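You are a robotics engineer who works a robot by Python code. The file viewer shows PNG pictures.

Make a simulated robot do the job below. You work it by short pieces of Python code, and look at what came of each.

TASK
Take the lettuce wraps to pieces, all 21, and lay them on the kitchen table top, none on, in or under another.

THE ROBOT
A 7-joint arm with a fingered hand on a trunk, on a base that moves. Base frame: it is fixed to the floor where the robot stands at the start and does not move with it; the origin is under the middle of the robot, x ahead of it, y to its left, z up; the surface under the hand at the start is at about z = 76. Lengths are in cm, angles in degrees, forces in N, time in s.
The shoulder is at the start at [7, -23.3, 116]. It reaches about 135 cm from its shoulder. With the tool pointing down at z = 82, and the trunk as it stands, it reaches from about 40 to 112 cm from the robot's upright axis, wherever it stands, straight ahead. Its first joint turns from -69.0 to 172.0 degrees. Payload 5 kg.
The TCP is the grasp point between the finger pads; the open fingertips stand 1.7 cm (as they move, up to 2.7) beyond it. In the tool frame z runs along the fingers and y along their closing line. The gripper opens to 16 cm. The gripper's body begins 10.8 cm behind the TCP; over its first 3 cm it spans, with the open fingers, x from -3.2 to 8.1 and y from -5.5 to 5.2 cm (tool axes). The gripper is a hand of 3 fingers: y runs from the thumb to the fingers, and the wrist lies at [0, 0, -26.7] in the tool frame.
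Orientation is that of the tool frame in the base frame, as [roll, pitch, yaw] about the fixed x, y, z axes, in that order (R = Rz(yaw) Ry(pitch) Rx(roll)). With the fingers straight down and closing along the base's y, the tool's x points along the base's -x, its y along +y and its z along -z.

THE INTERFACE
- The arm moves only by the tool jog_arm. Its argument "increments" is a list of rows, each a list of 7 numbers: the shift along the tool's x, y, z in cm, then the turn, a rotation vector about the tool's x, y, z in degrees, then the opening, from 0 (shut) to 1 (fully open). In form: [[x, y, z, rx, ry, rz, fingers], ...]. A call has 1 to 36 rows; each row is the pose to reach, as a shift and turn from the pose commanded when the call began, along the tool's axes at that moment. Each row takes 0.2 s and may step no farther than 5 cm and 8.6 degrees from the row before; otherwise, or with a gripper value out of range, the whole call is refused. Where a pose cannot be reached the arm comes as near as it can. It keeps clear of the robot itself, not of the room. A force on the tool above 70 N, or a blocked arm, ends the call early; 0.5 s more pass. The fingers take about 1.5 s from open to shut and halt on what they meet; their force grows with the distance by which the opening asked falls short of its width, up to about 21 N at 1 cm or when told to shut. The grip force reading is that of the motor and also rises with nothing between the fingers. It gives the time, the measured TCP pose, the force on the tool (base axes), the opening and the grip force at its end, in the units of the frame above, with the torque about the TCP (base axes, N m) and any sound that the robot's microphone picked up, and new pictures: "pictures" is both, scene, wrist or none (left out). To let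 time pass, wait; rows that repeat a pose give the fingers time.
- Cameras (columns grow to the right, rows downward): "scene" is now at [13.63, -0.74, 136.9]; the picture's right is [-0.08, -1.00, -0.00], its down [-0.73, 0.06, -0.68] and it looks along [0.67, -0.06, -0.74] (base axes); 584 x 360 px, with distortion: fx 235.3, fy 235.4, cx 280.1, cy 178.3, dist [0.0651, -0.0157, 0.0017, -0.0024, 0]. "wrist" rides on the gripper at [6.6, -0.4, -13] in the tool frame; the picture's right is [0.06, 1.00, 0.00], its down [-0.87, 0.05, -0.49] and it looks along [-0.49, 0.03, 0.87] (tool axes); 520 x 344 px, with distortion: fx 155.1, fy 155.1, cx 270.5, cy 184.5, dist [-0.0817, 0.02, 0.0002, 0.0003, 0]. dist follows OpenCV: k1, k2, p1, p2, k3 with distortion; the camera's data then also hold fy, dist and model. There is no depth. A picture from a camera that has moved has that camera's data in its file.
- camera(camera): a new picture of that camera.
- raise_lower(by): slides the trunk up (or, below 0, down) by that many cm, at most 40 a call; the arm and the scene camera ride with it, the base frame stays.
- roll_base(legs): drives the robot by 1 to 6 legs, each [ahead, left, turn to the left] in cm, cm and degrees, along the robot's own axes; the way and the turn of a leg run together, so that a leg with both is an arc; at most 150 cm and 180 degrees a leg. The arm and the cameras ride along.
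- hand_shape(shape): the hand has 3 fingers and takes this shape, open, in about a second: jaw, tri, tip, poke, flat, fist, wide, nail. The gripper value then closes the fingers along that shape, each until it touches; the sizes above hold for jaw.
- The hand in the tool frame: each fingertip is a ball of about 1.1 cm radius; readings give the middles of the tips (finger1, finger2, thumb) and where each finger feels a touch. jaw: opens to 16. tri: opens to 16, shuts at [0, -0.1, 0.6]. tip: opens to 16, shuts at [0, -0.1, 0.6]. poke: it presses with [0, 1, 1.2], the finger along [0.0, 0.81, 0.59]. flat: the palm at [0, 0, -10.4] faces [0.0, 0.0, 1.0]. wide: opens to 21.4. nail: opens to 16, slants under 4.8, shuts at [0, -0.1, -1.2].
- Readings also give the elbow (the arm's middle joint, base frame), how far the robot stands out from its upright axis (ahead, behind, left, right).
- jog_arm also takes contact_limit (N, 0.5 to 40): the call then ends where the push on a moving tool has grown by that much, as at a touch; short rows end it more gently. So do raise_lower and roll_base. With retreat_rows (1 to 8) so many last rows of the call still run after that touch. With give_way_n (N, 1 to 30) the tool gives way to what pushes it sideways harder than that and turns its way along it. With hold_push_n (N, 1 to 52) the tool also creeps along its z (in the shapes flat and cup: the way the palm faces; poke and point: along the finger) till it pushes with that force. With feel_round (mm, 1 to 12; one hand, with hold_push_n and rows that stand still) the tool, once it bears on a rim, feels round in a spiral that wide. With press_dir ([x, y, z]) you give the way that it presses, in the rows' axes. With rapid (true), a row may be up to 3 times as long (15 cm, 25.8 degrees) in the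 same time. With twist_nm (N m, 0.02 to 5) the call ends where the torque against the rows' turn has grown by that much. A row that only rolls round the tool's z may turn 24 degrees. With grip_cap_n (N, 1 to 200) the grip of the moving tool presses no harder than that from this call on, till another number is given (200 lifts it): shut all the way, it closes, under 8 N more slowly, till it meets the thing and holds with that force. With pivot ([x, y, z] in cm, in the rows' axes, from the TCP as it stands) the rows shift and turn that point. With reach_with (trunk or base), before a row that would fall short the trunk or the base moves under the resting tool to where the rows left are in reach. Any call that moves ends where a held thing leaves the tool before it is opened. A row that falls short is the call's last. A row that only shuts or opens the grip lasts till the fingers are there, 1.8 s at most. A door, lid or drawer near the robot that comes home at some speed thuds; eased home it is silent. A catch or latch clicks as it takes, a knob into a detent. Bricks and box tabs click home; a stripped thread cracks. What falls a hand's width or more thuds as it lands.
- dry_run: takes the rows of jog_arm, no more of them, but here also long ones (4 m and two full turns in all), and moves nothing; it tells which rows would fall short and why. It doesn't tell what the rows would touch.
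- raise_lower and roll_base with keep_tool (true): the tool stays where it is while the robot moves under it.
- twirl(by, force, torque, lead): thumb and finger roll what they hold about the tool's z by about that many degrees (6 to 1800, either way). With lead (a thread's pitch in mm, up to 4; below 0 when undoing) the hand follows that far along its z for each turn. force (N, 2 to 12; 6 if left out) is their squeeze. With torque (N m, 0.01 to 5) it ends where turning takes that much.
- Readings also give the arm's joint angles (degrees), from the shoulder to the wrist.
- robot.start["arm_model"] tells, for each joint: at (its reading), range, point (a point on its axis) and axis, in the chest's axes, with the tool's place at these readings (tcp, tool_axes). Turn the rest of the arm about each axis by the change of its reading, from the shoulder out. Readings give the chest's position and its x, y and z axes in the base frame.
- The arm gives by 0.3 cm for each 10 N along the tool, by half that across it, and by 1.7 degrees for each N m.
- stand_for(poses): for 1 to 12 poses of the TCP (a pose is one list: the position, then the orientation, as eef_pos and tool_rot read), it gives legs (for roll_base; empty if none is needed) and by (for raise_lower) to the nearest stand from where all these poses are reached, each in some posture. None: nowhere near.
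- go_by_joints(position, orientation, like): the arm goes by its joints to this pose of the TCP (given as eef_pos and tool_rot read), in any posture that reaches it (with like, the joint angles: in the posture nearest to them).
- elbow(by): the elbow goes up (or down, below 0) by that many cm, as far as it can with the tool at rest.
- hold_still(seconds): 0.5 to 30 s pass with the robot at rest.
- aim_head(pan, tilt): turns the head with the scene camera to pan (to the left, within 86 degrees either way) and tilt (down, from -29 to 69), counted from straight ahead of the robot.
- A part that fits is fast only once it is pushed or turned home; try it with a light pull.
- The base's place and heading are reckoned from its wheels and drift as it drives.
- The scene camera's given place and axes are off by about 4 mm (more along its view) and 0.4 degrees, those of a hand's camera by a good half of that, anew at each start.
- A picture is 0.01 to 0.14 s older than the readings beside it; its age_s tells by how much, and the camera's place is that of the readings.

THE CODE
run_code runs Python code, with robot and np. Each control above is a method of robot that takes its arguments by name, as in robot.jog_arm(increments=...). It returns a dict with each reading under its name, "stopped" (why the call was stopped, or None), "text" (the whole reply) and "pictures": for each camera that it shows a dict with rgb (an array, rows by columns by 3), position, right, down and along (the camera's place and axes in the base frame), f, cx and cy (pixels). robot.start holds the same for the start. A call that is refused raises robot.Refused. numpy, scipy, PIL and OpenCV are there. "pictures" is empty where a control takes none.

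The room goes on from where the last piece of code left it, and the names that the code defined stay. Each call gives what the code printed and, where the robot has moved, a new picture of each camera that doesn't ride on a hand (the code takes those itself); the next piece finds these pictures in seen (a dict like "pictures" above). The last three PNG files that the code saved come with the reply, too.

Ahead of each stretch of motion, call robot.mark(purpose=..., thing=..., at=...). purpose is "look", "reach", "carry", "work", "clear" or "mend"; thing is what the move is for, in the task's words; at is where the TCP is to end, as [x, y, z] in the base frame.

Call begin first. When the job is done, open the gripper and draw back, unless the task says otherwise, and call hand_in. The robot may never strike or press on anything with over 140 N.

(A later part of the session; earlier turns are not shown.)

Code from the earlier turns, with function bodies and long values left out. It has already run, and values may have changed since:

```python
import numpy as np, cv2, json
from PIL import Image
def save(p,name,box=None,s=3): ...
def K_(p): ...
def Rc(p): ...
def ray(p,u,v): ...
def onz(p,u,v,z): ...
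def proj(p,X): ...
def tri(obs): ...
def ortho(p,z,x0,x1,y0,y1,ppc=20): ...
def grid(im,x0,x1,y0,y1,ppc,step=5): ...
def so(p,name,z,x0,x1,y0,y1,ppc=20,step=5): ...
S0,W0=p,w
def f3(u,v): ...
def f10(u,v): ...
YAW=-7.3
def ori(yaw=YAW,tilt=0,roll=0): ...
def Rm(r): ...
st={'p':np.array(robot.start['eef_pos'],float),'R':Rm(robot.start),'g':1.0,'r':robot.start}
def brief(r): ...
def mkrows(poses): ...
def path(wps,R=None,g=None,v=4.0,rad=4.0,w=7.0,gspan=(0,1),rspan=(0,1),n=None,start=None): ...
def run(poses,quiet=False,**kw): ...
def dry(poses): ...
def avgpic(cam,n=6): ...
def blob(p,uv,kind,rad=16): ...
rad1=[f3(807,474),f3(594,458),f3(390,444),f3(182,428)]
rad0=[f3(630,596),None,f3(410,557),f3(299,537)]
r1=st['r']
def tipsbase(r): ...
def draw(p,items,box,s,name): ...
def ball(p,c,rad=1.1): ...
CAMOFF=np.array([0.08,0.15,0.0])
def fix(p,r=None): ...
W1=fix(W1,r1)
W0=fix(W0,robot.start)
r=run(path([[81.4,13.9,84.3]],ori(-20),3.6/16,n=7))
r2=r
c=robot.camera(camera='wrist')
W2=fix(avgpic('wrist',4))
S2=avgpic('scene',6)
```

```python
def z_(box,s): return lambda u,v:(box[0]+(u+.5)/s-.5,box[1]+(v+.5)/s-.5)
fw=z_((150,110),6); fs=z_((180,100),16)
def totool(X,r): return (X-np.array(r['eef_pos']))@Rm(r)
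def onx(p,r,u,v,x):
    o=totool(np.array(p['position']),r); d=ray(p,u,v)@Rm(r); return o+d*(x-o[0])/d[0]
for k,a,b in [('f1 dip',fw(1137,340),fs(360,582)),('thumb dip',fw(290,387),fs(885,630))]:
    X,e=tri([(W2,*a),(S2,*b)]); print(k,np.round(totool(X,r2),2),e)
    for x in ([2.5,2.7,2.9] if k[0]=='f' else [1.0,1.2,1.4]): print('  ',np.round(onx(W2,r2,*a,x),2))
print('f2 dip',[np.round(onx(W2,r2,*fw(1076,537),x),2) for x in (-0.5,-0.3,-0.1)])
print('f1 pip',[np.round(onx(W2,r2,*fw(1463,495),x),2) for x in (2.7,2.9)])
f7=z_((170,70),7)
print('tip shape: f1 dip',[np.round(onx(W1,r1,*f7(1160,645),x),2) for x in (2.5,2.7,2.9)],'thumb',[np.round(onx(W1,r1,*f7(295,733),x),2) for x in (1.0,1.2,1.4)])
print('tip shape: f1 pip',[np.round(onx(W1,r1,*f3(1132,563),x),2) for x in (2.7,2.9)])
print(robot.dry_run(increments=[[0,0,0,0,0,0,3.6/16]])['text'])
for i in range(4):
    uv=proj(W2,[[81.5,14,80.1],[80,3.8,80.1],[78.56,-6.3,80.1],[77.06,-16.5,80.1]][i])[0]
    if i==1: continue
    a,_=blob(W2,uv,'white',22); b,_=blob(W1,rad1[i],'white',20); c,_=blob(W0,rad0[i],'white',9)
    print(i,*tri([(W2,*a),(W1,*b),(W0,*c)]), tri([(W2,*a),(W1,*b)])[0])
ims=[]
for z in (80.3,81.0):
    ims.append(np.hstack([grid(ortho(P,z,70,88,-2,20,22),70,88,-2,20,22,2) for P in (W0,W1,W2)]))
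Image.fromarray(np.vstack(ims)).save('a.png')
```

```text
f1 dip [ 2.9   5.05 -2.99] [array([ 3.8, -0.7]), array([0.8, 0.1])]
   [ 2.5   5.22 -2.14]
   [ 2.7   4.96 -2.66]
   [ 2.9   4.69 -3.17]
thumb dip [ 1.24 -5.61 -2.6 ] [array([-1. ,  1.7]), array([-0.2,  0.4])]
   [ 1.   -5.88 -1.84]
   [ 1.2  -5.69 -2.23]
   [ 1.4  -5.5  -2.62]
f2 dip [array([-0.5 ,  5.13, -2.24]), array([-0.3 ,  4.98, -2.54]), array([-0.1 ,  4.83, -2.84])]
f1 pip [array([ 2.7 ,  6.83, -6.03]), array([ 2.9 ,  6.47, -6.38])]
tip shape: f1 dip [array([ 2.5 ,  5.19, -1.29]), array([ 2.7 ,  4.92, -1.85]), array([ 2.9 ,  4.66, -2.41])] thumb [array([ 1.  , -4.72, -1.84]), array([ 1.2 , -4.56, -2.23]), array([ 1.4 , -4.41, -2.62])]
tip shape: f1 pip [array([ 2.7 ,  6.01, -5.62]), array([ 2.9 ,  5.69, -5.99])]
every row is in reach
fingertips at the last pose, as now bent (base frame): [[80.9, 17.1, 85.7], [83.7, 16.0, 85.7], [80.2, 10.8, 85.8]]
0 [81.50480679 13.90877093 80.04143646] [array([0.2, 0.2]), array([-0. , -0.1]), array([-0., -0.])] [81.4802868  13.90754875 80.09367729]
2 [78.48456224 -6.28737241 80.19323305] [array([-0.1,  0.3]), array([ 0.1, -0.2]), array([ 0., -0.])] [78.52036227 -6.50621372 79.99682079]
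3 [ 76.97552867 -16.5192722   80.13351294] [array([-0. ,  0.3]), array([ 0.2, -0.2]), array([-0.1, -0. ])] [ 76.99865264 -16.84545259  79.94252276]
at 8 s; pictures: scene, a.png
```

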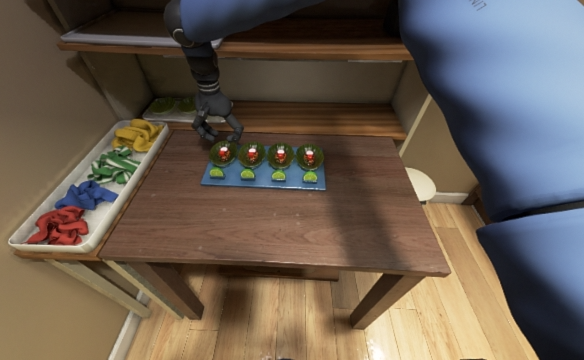

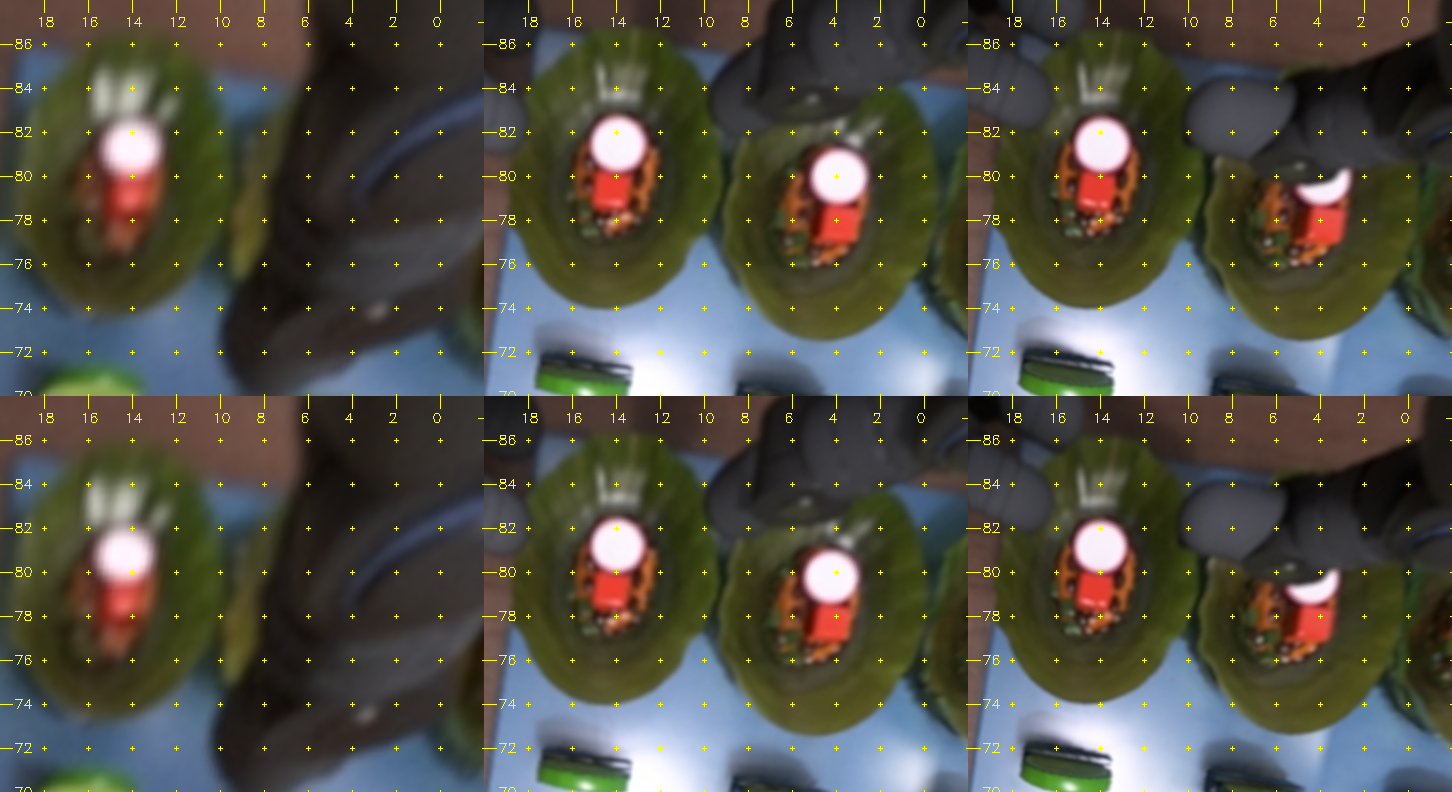

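```python
S2=avgpic('scene',12); W2=fix(avgpic('wrist',8))
def enh(im,g=0.55): return (255*(im/255.)**g).astype(np.uint8)
def zoom(p,box,s,g=1): return cv2.resize(enh(p['rgb'][box[1]:box[3],box[0]:box[2]],g),None,fx=s,fy=s,interpolation=cv2.INTER_LANCZOS4)
Image.fromarray(np.vstack([zoom(S2,(195,122,245,148),24,0.55),zoom(S0,(195,122,245,148),24,0.55)])).save('a.png')
Image.fromarray(zoom(W2,(10,135,165,215),10,0.65)).save('b.png')
Image.fromarray(zoom(W2,(215,115,330,220),12,0.65)).save('c.png')
```

```text
at 8 s; pictures: a.png, b.png, c.png
```

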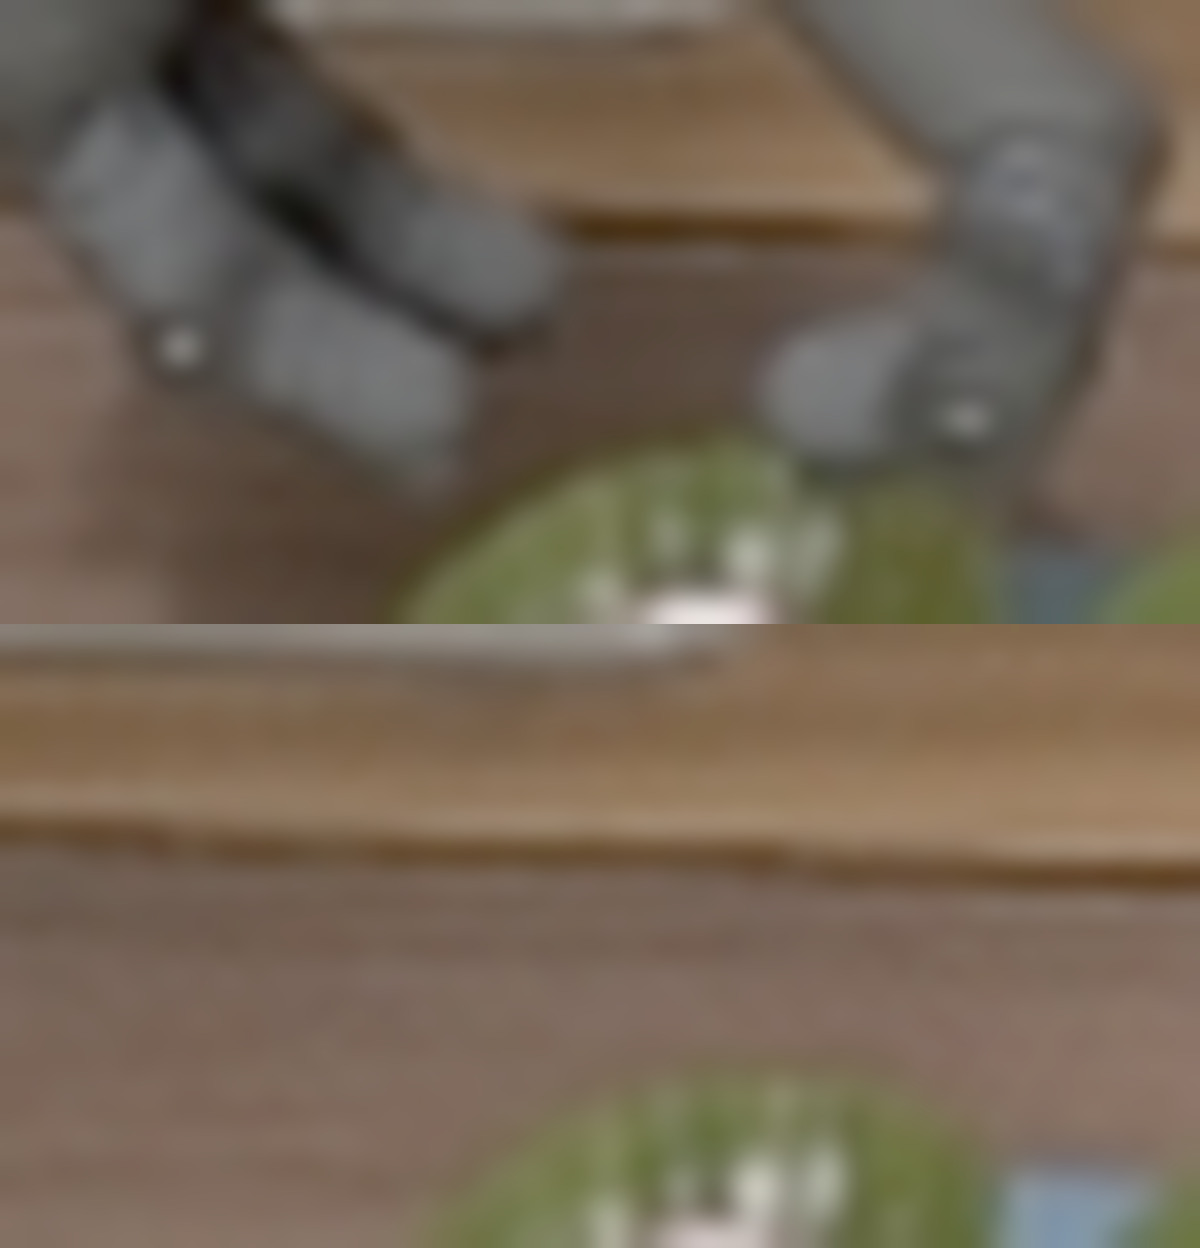

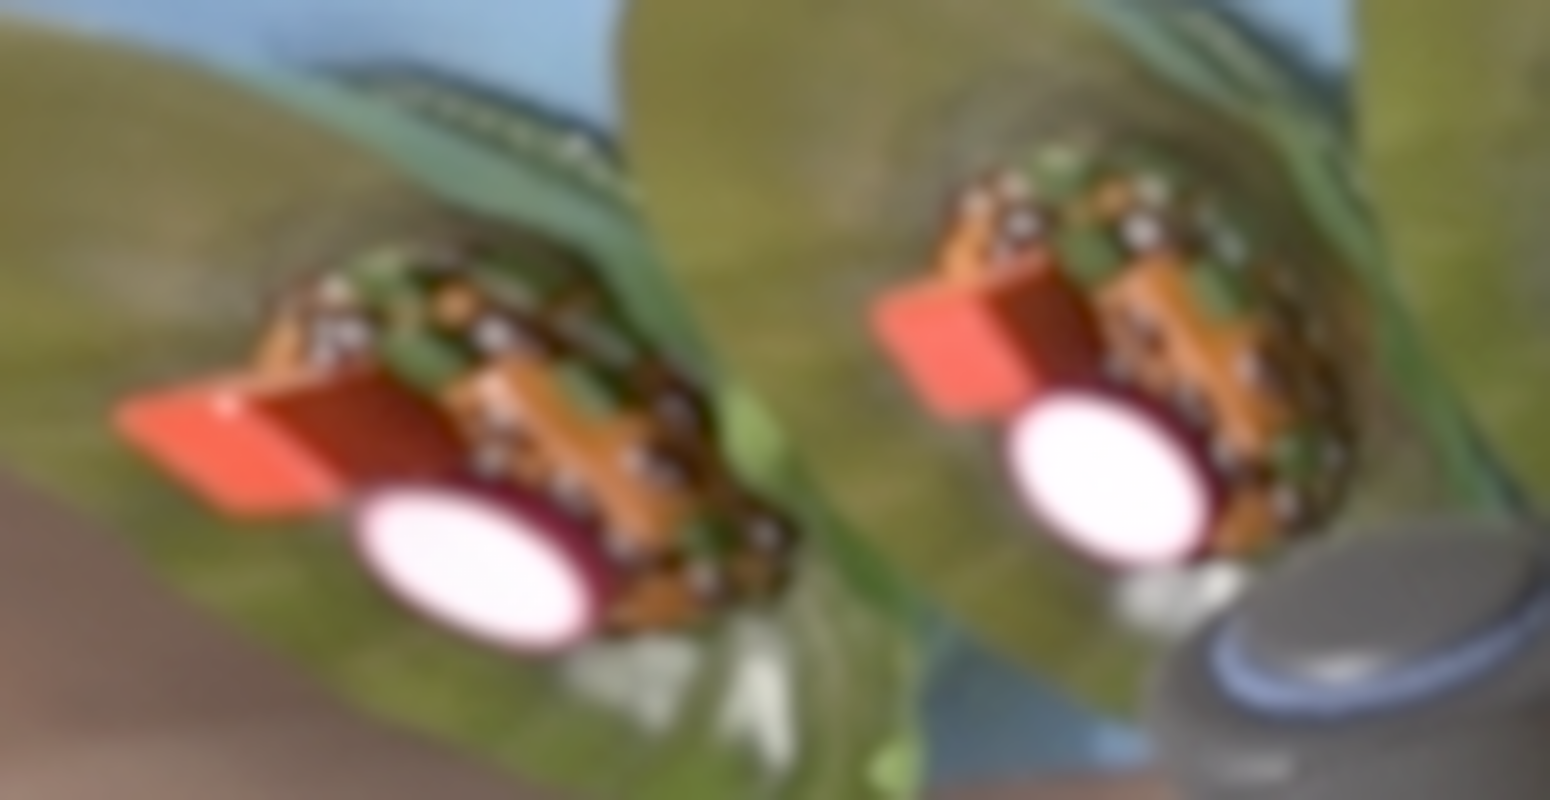

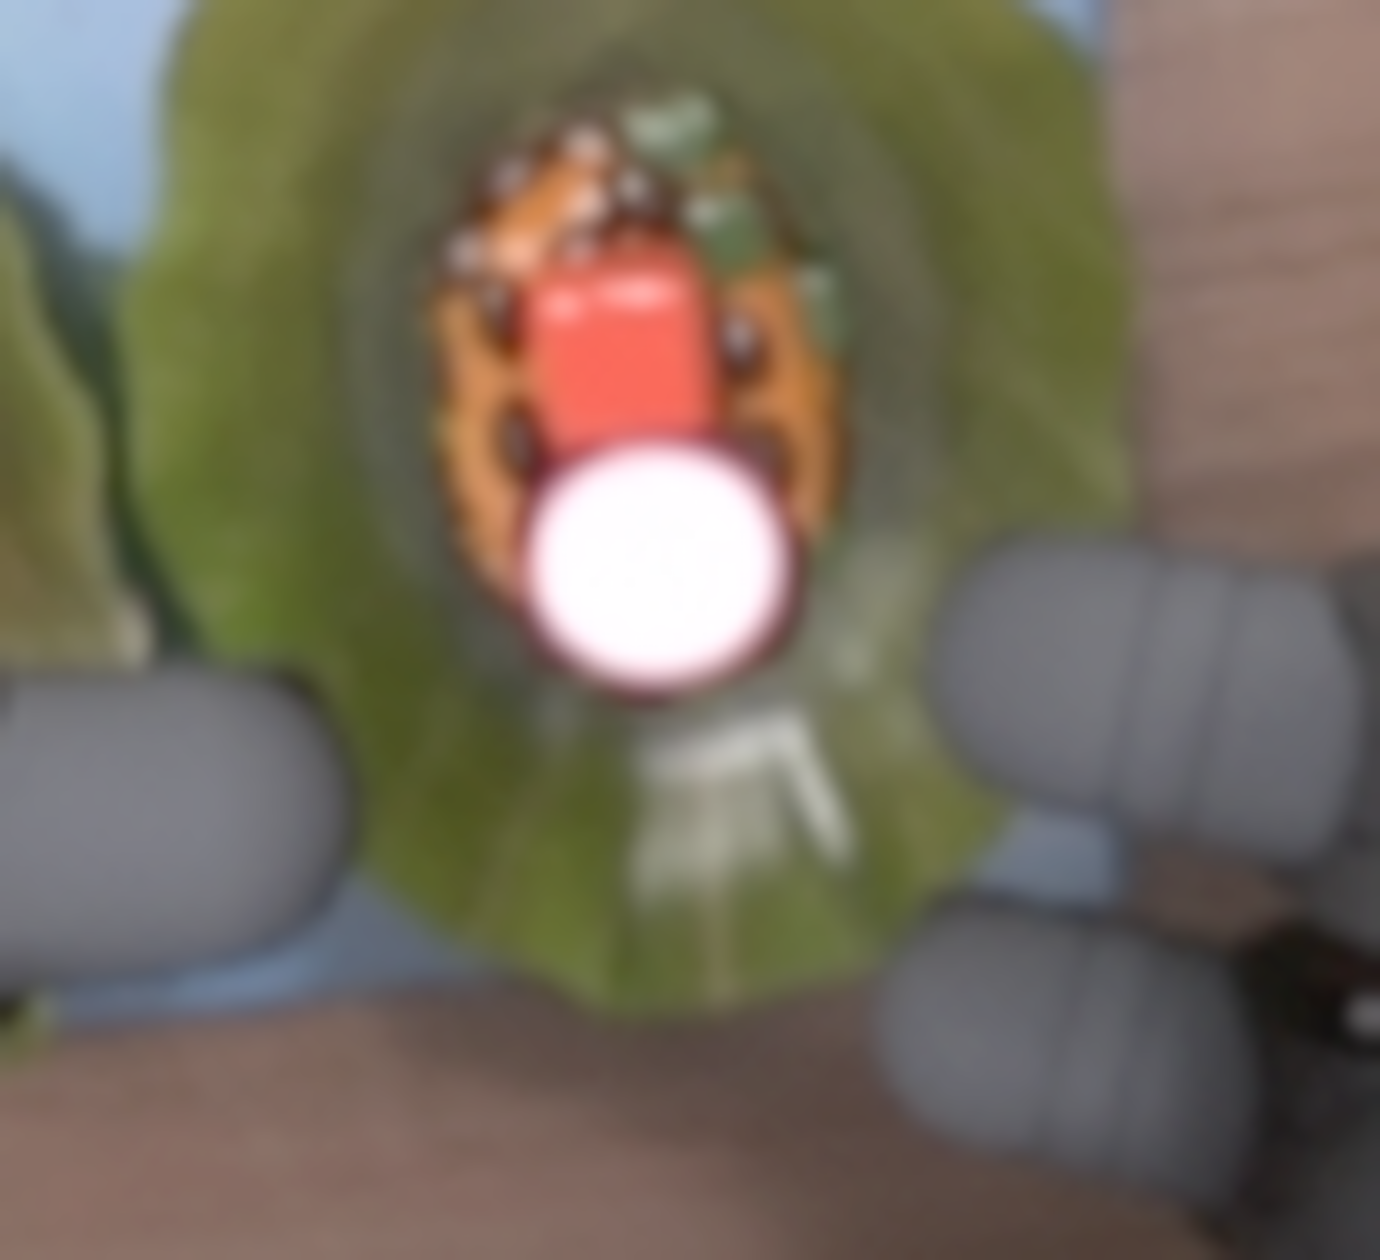

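```python
Rt=Rm(r2); Pt=np.array(r2['eef_pos'])
tips=np.array([[1.53,3.0,-1.25],[-1.53,3.0,-1.25],[0,-3.15,-1.3]])
def T(x): return Pt+np.atleast_2d(x)@Rt.T
def nail(c,sg,inw,dn,hw=0.7):
    return T([c+[hw,-sg*inw,dn],c+[-hw,-sg*inw,dn],c+[-hw,-sg*(inw-1.2),dn-0.8],c+[hw,-sg*(inw-1.2),dn-0.8]])
S2e=dict(S2,rgb=enh(S2['rgb'])); W2e=dict(W2,rgb=enh(W2['rgb'],0.6))
def items(p): return [(ball(p,T(c)[0]),(0,255,255)) for c in tips]+[(nail(c,sg,0.3,1.5),(255,255,0)) for c,sg in zip(tips,[1,1,-1])]
draw(S2e,items(S2),(195,122,245,148),28,'a.png')
draw(W2e,items(W2),(205,150,345,220),11,'b.png')
W0e=dict(W0,rgb=enh(W0['rgb'],0.6))
draw(W0e,[(ball(W0,c),(0,255,255)) for c in tipsbase(robot.start)],(140,140,410,220),6,'c.png')
```

```text
at 8 s; pictures: a.png, b.png, c.png
```

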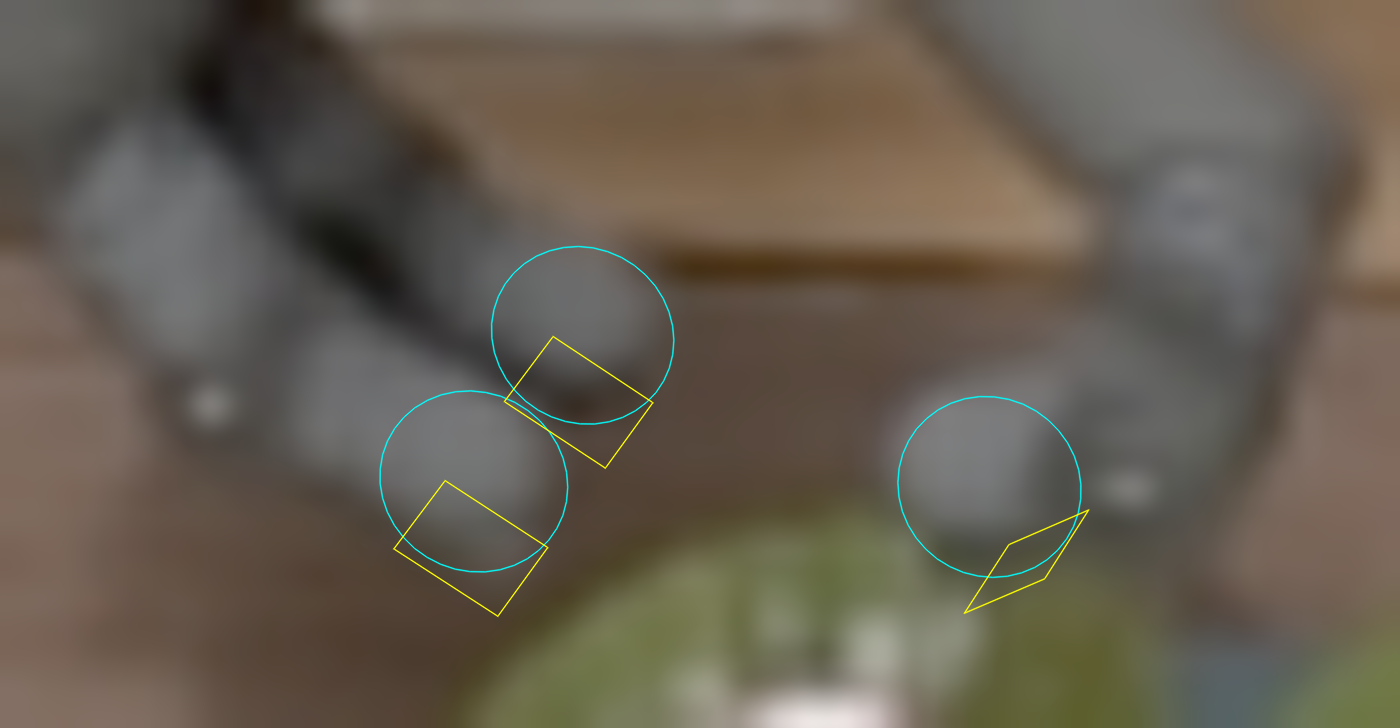

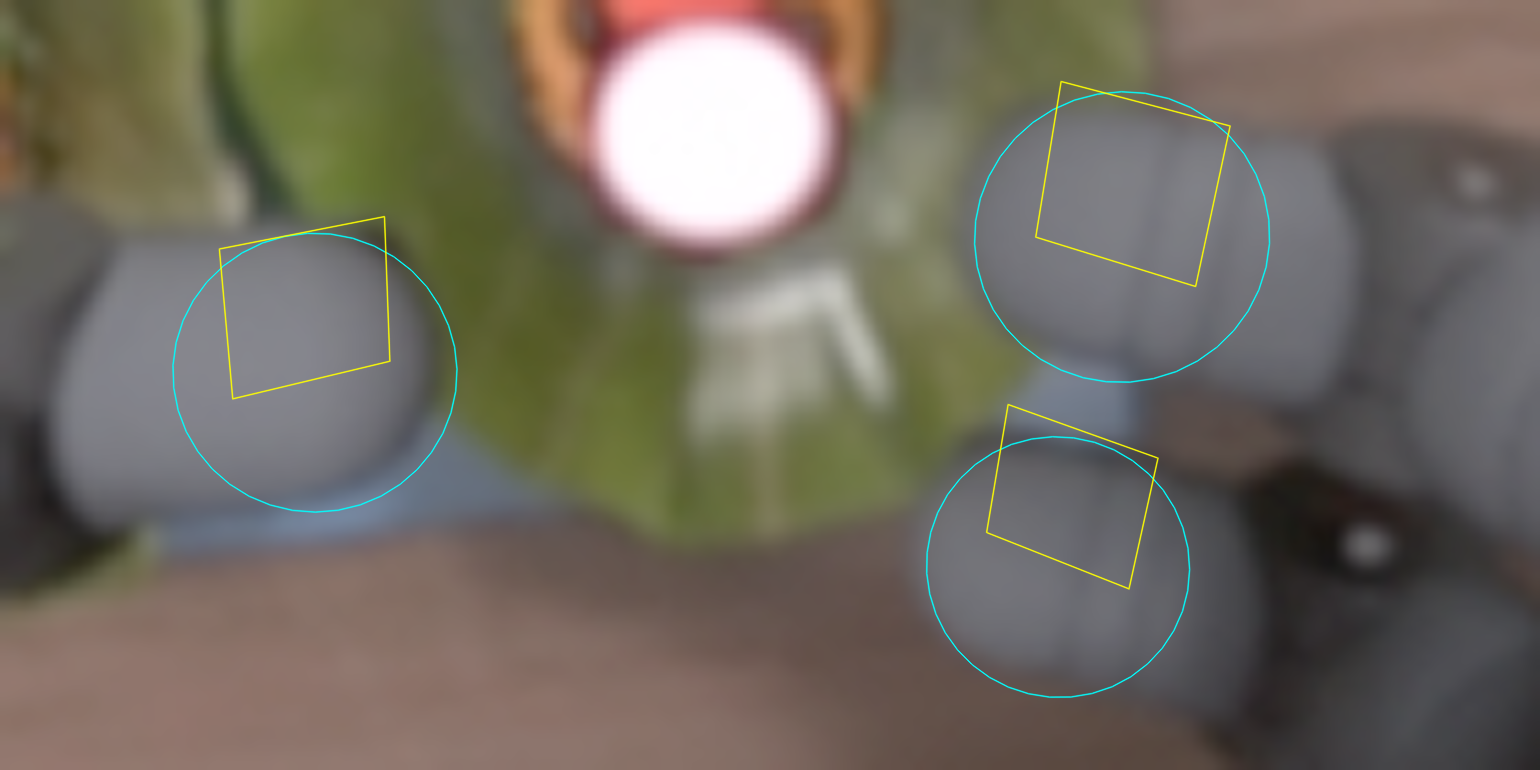

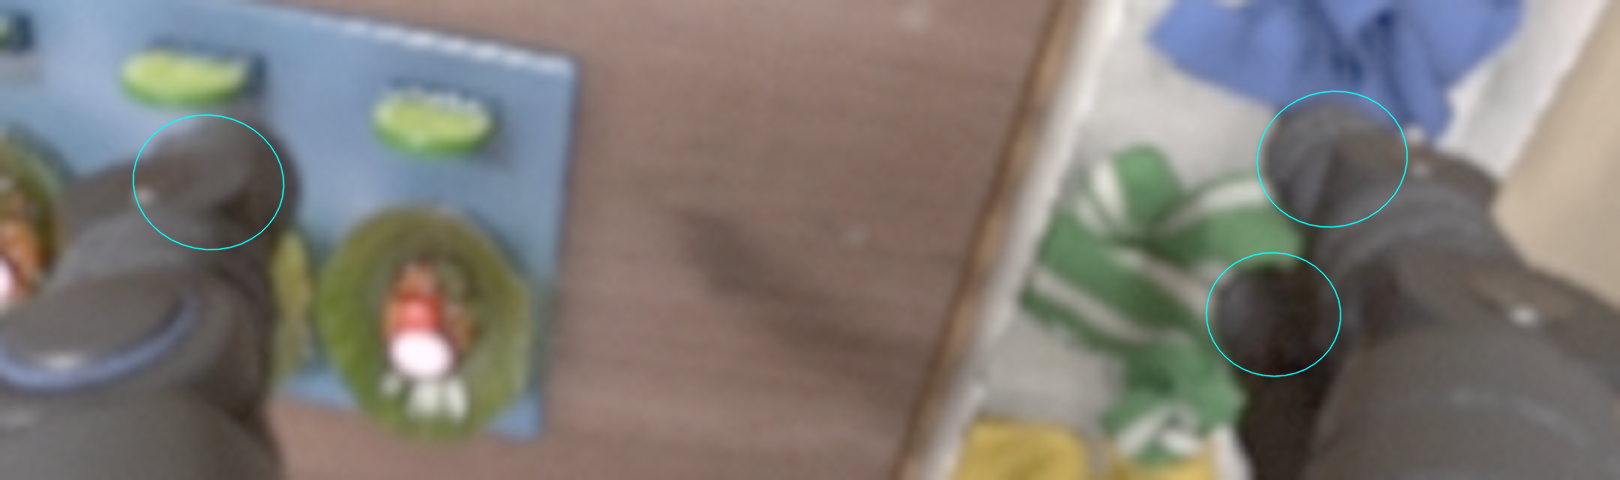

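```python
def off(): return np.array(st['r']['eef_pos'])-st['p']
tgt=np.array([81.5,13.9,79.85])
r=run(path([tgt-off()],ori(-30),2.4/16,n=8,gspan=(0,0.5),rspan=(0,0.8)),contact_limit=3)
W3=fix(avgpic('wrist',4)); r3=r
W3e=dict(W3,rgb=enh(W3['rgb'],0.7))
draw(W3e,[(ball(W3,c),(0,255,255)) for c in tipsbase(r3)],(195,115,355,235),9,'a.png')
a,cn=blob(W3,proj(W3,[81.5,13.9,80.05])[0],'white',22); b,_=blob(W1,rad1[0],'white',20); c,_=blob(W2,proj(W2,[81.5,13.9,80.05])[0],'white',22)
print(tri([(W3,*a),(W1,*b),(W2,*c)]), totool(onz(W3,*a,80.05),r3))
```

```text
t 10.2 pos [81.3, 13.84, 79.95] rot [179.9, 0.1, 150.0] F [0.4, 0.7, 0.1] w 2.38 gf 0.1 stop None
    fingertips: [[1.51, 2.21, -1.16], [-1.47, 2.22, -1.14], [-0.05, -2.41, -1.41]]
    joints allow a turn about the tool's z of: [70.0, -300.0]
    q [107.4, 1.9, -117.7, 81.8, -65.4, 20.5, 110.3] elbow [61.06, -21.79, 130.92]
(array([81.66283832, 13.88002537, 79.60895997]), [array([-0.2, -0. ]), array([-0.1, -0.1]), array([0.3, 0.1])]) [-0.06843351  0.22240138 -0.0994927 ]
at 10 s; pictures: scene, a.png
```

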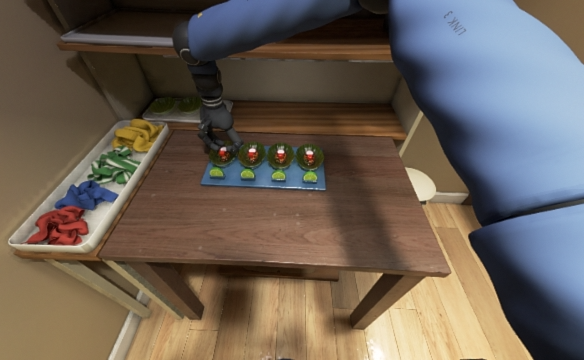

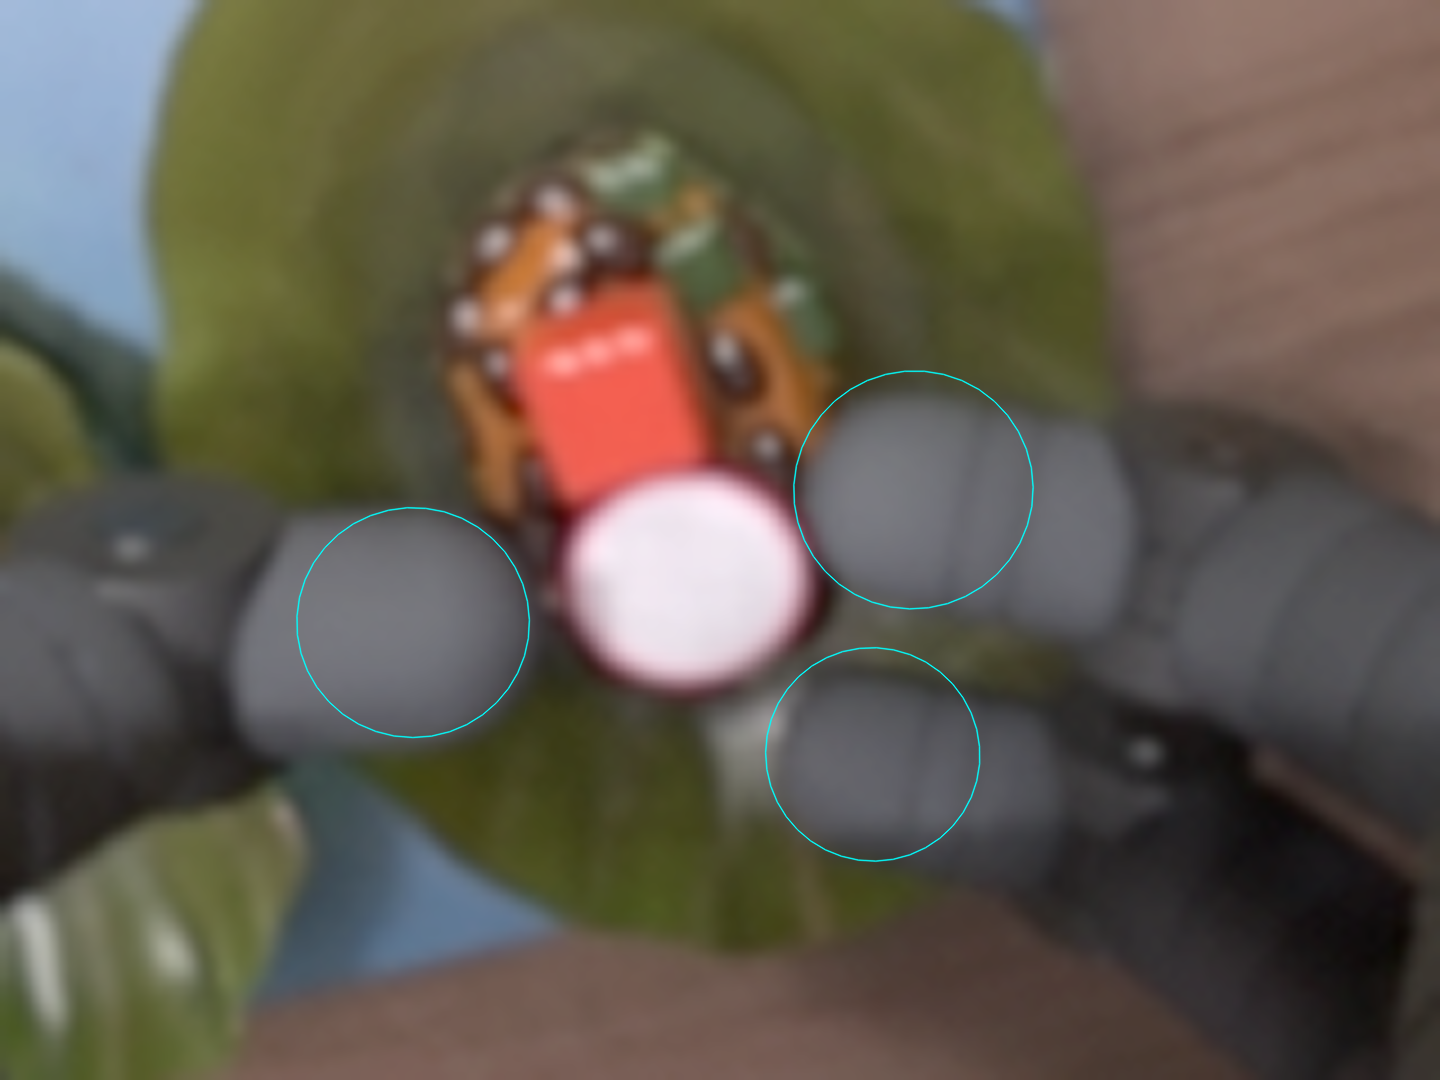

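```python
P=st['p']+st['R']@np.array([-0.05,0.15,0.1])
r=run([(P,st['R'],2.0/16),(P,st['R'],0.3/16),(P,st['R'],0.3/16)],grip_cap_n=4)
W4=fix(avgpic('wrist',3)); r4=r
def showtips(W,r,name='a.png',box=(195,115,355,235),s=7,g=0.7):
    We=dict(W,rgb=enh(W['rgb'],g)); return draw(We,[(ball(W,c),(0,255,255)) for c in tipsbase(r)],box,s,name)
showtips(W4,r4)
```

```text
t 11.5 pos [81.46, 13.97, 79.9] rot [179.9, 0.1, 150.0] F [-0.1, 0.4, 0.7] w 1.4 gf 4.5 stop None
    mean force: [0.13, -0.13, -0.55]
    fingertips: [[1.47, 1.67, -1.22], [-1.49, 1.67, -1.2], [0.0, -2.0, -1.35]]
    touch: [[0.89, 1.03, -0.23], [-0.93, 1.05, -0.22], [-0.05, -1.18, -0.22]]
    joints allow a turn about the tool's z of: [70.0, -300.0]
    q [107.3, 1.7, -117.7, 81.5, -65.4, 20.5, 110.2] elbow [61.23, -21.57, 130.78]
at 12 s; pictures: scene, a.png
```

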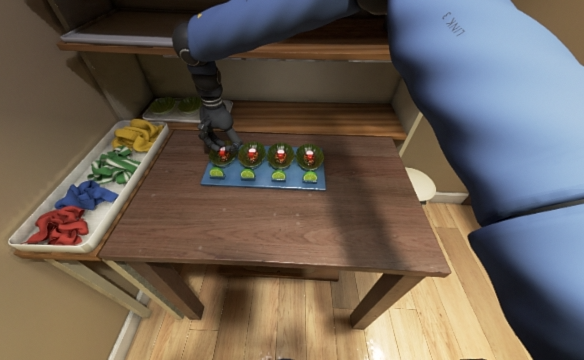

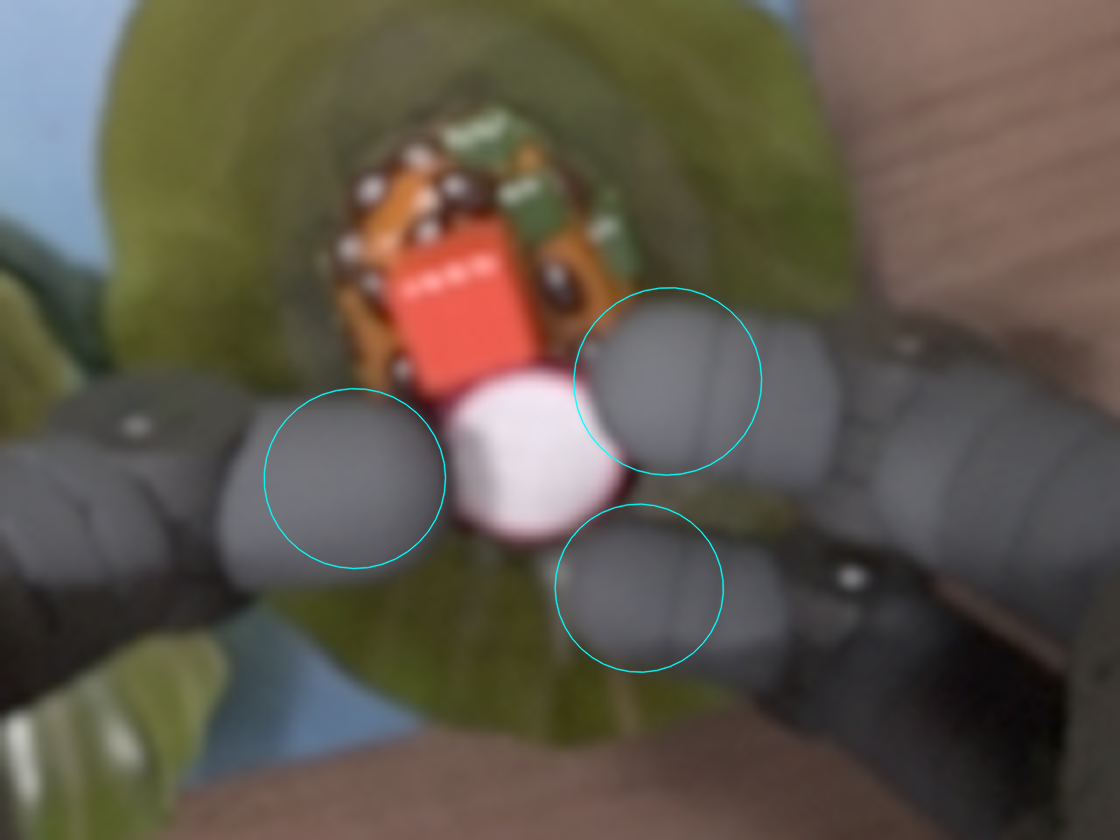

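```python
eu=np.array([np.cos(np.radians(YAW)),np.sin(np.radians(YAW)),0]); ev=np.array([-eu[1],eu[0],0]); ez=np.array([0,0,1.])
def UV(u,v,z): return u*eu+v*ev+z*ez
def uv_(X): return np.round([X@eu,X@ev,X[2]],2)
robot.mark(purpose='carry',thing='radish slice of the first lettuce wrap',at=list(UV(80,39,76.3)))
r=run(path([st['p']+[0,0,3.2]],n=5))
W5=fix(avgpic('wrist',3)); r5=r
showtips(W5,r5)
```

```text
t 12.8 pos [81.38, 13.77, 83.0] rot [179.9, 0.1, 150.0] F [0.1, -0.3, 0.2] w 1.37 gf 3.9 stop None
    fingertips: [[1.47, 1.67, -1.22], [-1.49, 1.67, -1.2], [0.0, -2.0, -1.35]]
    touch: [[0.96, 1.06, -0.27], [-0.9, 0.96, -0.2], [0.09, -1.24, -0.28]]
    joints allow a turn about the tool's z of: [70.0, -300.0]
    q [109.4, 2.1, -117.1, 82.2, -66.4, 22.3, 110.2] elbow [60.39, -22.07, 132.84]
at 13 s; pictures: scene, a.png
```

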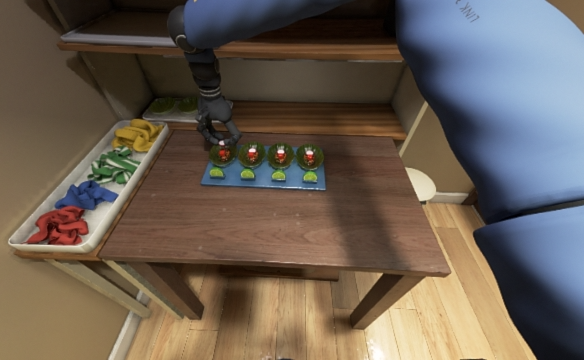

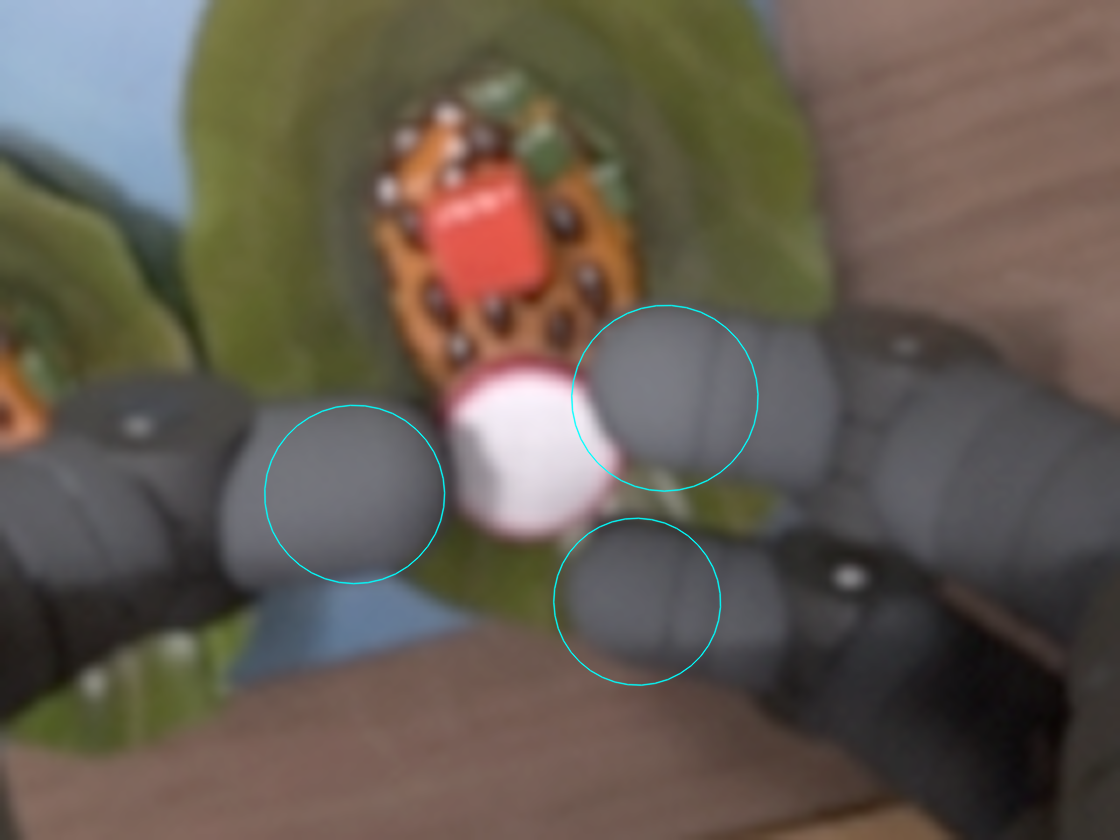

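```python
w0=robot.start['pictures']['wrist']; Rs=Rm(robot.start)
CAMP=(np.array(w0['position'])-np.array(robot.start['eef_pos']))@Rs
CAMR=Rc(w0)@Rs   # rows: camera axes in tool frame
print(CAMP,CAMR)
def wpic(n=3):
    p=avgpic('wrist',n); Rt=Rc(p).T@CAMR; p['Rt']=Rt; p['tcp']=np.array(p['position'])-Rt@CAMP
    p['position']=np.array(p['position'])+Rt@CAMOFF; return p
def tt(W,X): return (np.array(X)-W['tcp'])@W['Rt']
def showtips(W,r,name='a.png',box=(195,115,355,235),s=6,g=0.7,extra=[]):
    We=dict(W,rgb=enh(W['rgb'],g)); tp=W['tcp']+np.array(r['fingertips'])@W['Rt'].T
    return draw(We,[(ball(W,c,rad),(0,255,255)) for c,rad in zip(tp,[1.05,1.05,1.2])]+extra,box,s,name)
W5=wpic(); print('settled',W5['tcp'],'cmd',st['p'])
D=UV(80,39,77.3)
r=run(path([st['p']+[0,3,0.8],D+[0,0,5.5],D],rad=5,v=3.5))
r=run(path([D-[0,0,1.6]],n=6),contact_limit=2)
W6=wpic(); print('settled',W6['tcp'],'cmd',st['p'])
showtips(W6,r)
```

```text
[  6.52281899  -0.33719039 -13.06924386] [[ 0.06248585  0.99804465  0.00154553]
 [-0.86901863  0.05516917 -0.49169399]
 [-0.49081783  0.02938082  0.87076669]]
settled [81.23187845 13.82226232 82.91792198] cmd [81.50830127 13.96490381 82.83      ]
t 15.2 pos [84.32, 28.61, 77.7] rot [180.0, 0.2, 150.0] F [-0.4, -0.1, 1.2] w 1.36 gf 3.6 stop None
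    fingertips: [[1.47, 1.67, -1.22], [-1.49, 1.67, -1.2], [0.0, -2.0, -1.35]]
    touch: [[0.92, 1.0, -0.25], [-0.91, 1.02, -0.19], [0.0, -1.17, -0.21]]
    joints allow a turn about the tool's z of: [70.0, -300.0]
    q [102.9, -14.9, -119.9, 59.0, -66.9, 26.9, 106.2] elbow [59.43, -5.63, 126.4]
t 16.9 pos [84.27, 28.68, 76.28] rot [180.0, 0.2, 150.0] F [-0.3, -0.3, 0.3] w 1.36 gf 3.9 stop stopped in row 6: the force on the tool changed by as much as was asked; the commanded pose now lies on the row's line, as far along as the tool got
    fingertips: [[1.47, 1.67, -1.22], [-1.49, 1.67, -1.2], [0.0, -2.0, -1.35]]
    touch: [[0.89, 1.0, -0.21], [-0.89, 1.0, -0.26], [0.06, -1.25, -0.33]]
    joints allow a turn about the tool's z of: [70.0, -300.0]
    stopped in row 6: the force on the tool changed by as much as was asked; the commanded pose now lies on the row's line, as far along as the tool got
    q [102.2, -15.3, -121.0, 58.7, -65.7, 27.0, 106.7] elbow [59.23, -5.38, 125.74]
settled [84.2494667  28.61589834 76.32603764] cmd [84.27 28.68 76.28]
at 17 s; pictures: scene, a.png
```

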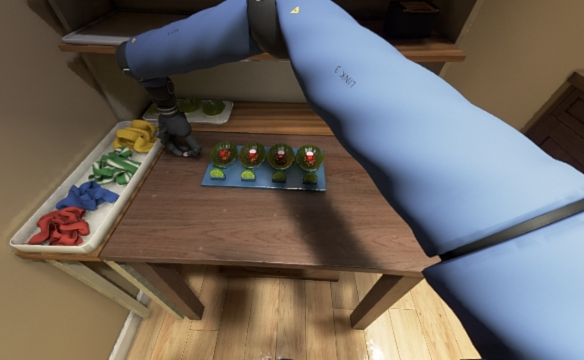

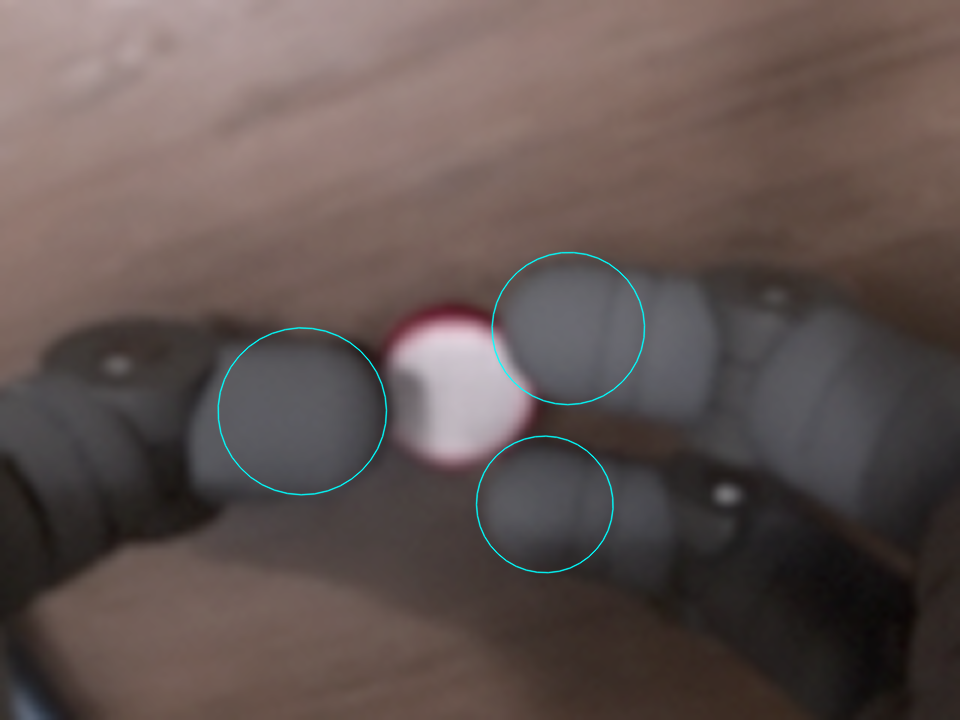

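```python
def leave(wps,R,g,gopen,up=2.0,thing='',nxt='',at=None,v=4.0,rad=4,gspan=(0.3,1),rspan=(0.15,0.9),nopen=2,quiet=False):
    p,Ra=st['p'].copy(),st['R']
    robot.mark(purpose='clear',thing=thing,at=[float(x) for x in p])
    run([(p,Ra,gopen/16)]*1,quiet=True)
    robot.mark(purpose='reach',thing=nxt,at=[float(x) for x in (at if at is not None else wps[-1])])
    return run(path(wps,R,g/16,v=v,rad=rad,gspan=gspan,rspan=rspan),quiet=quiet)
C1=np.array([79.25,14.25,79.5])
p=st['p']
r=leave([p+[0,0,8],C1+[0,3,5.5],C1+[0,0,3.6]],ori(),2.6,2.6,thing='radish slice of the first lettuce wrap',nxt='red cube of the first lettuce wrap',at=C1)
W7=wpic(); print('settled',W7['tcp'],'cmd',st['p'])
save(W7,'a.png',s=2)
so(W7,'b.png',81.0,74,86,8,20,70,1)
```

```text
t 20.9 pos [79.36, 14.12, 82.99] rot [179.9, -0.2, 172.6] F [-0.2, -0.1, 0.2] w 2.35 gf 0.1 stop None
    fingertips: [[1.52, 2.43, -1.04], [-1.51, 2.5, -1.11], [0.02, -2.52, -1.34]]
    joints allow a turn about the tool's z of: [90.0, -280.0]
    q [111.8, 1.6, -120.1, 85.8, -62.0, 23.7, 91.8] elbow [59.89, -21.4, 135.18]
settled [79.33087271 14.06694325 83.02306034] cmd [79.25 14.25 83.1 ]
at 21 s; pictures: scene, a.png, b.png
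```

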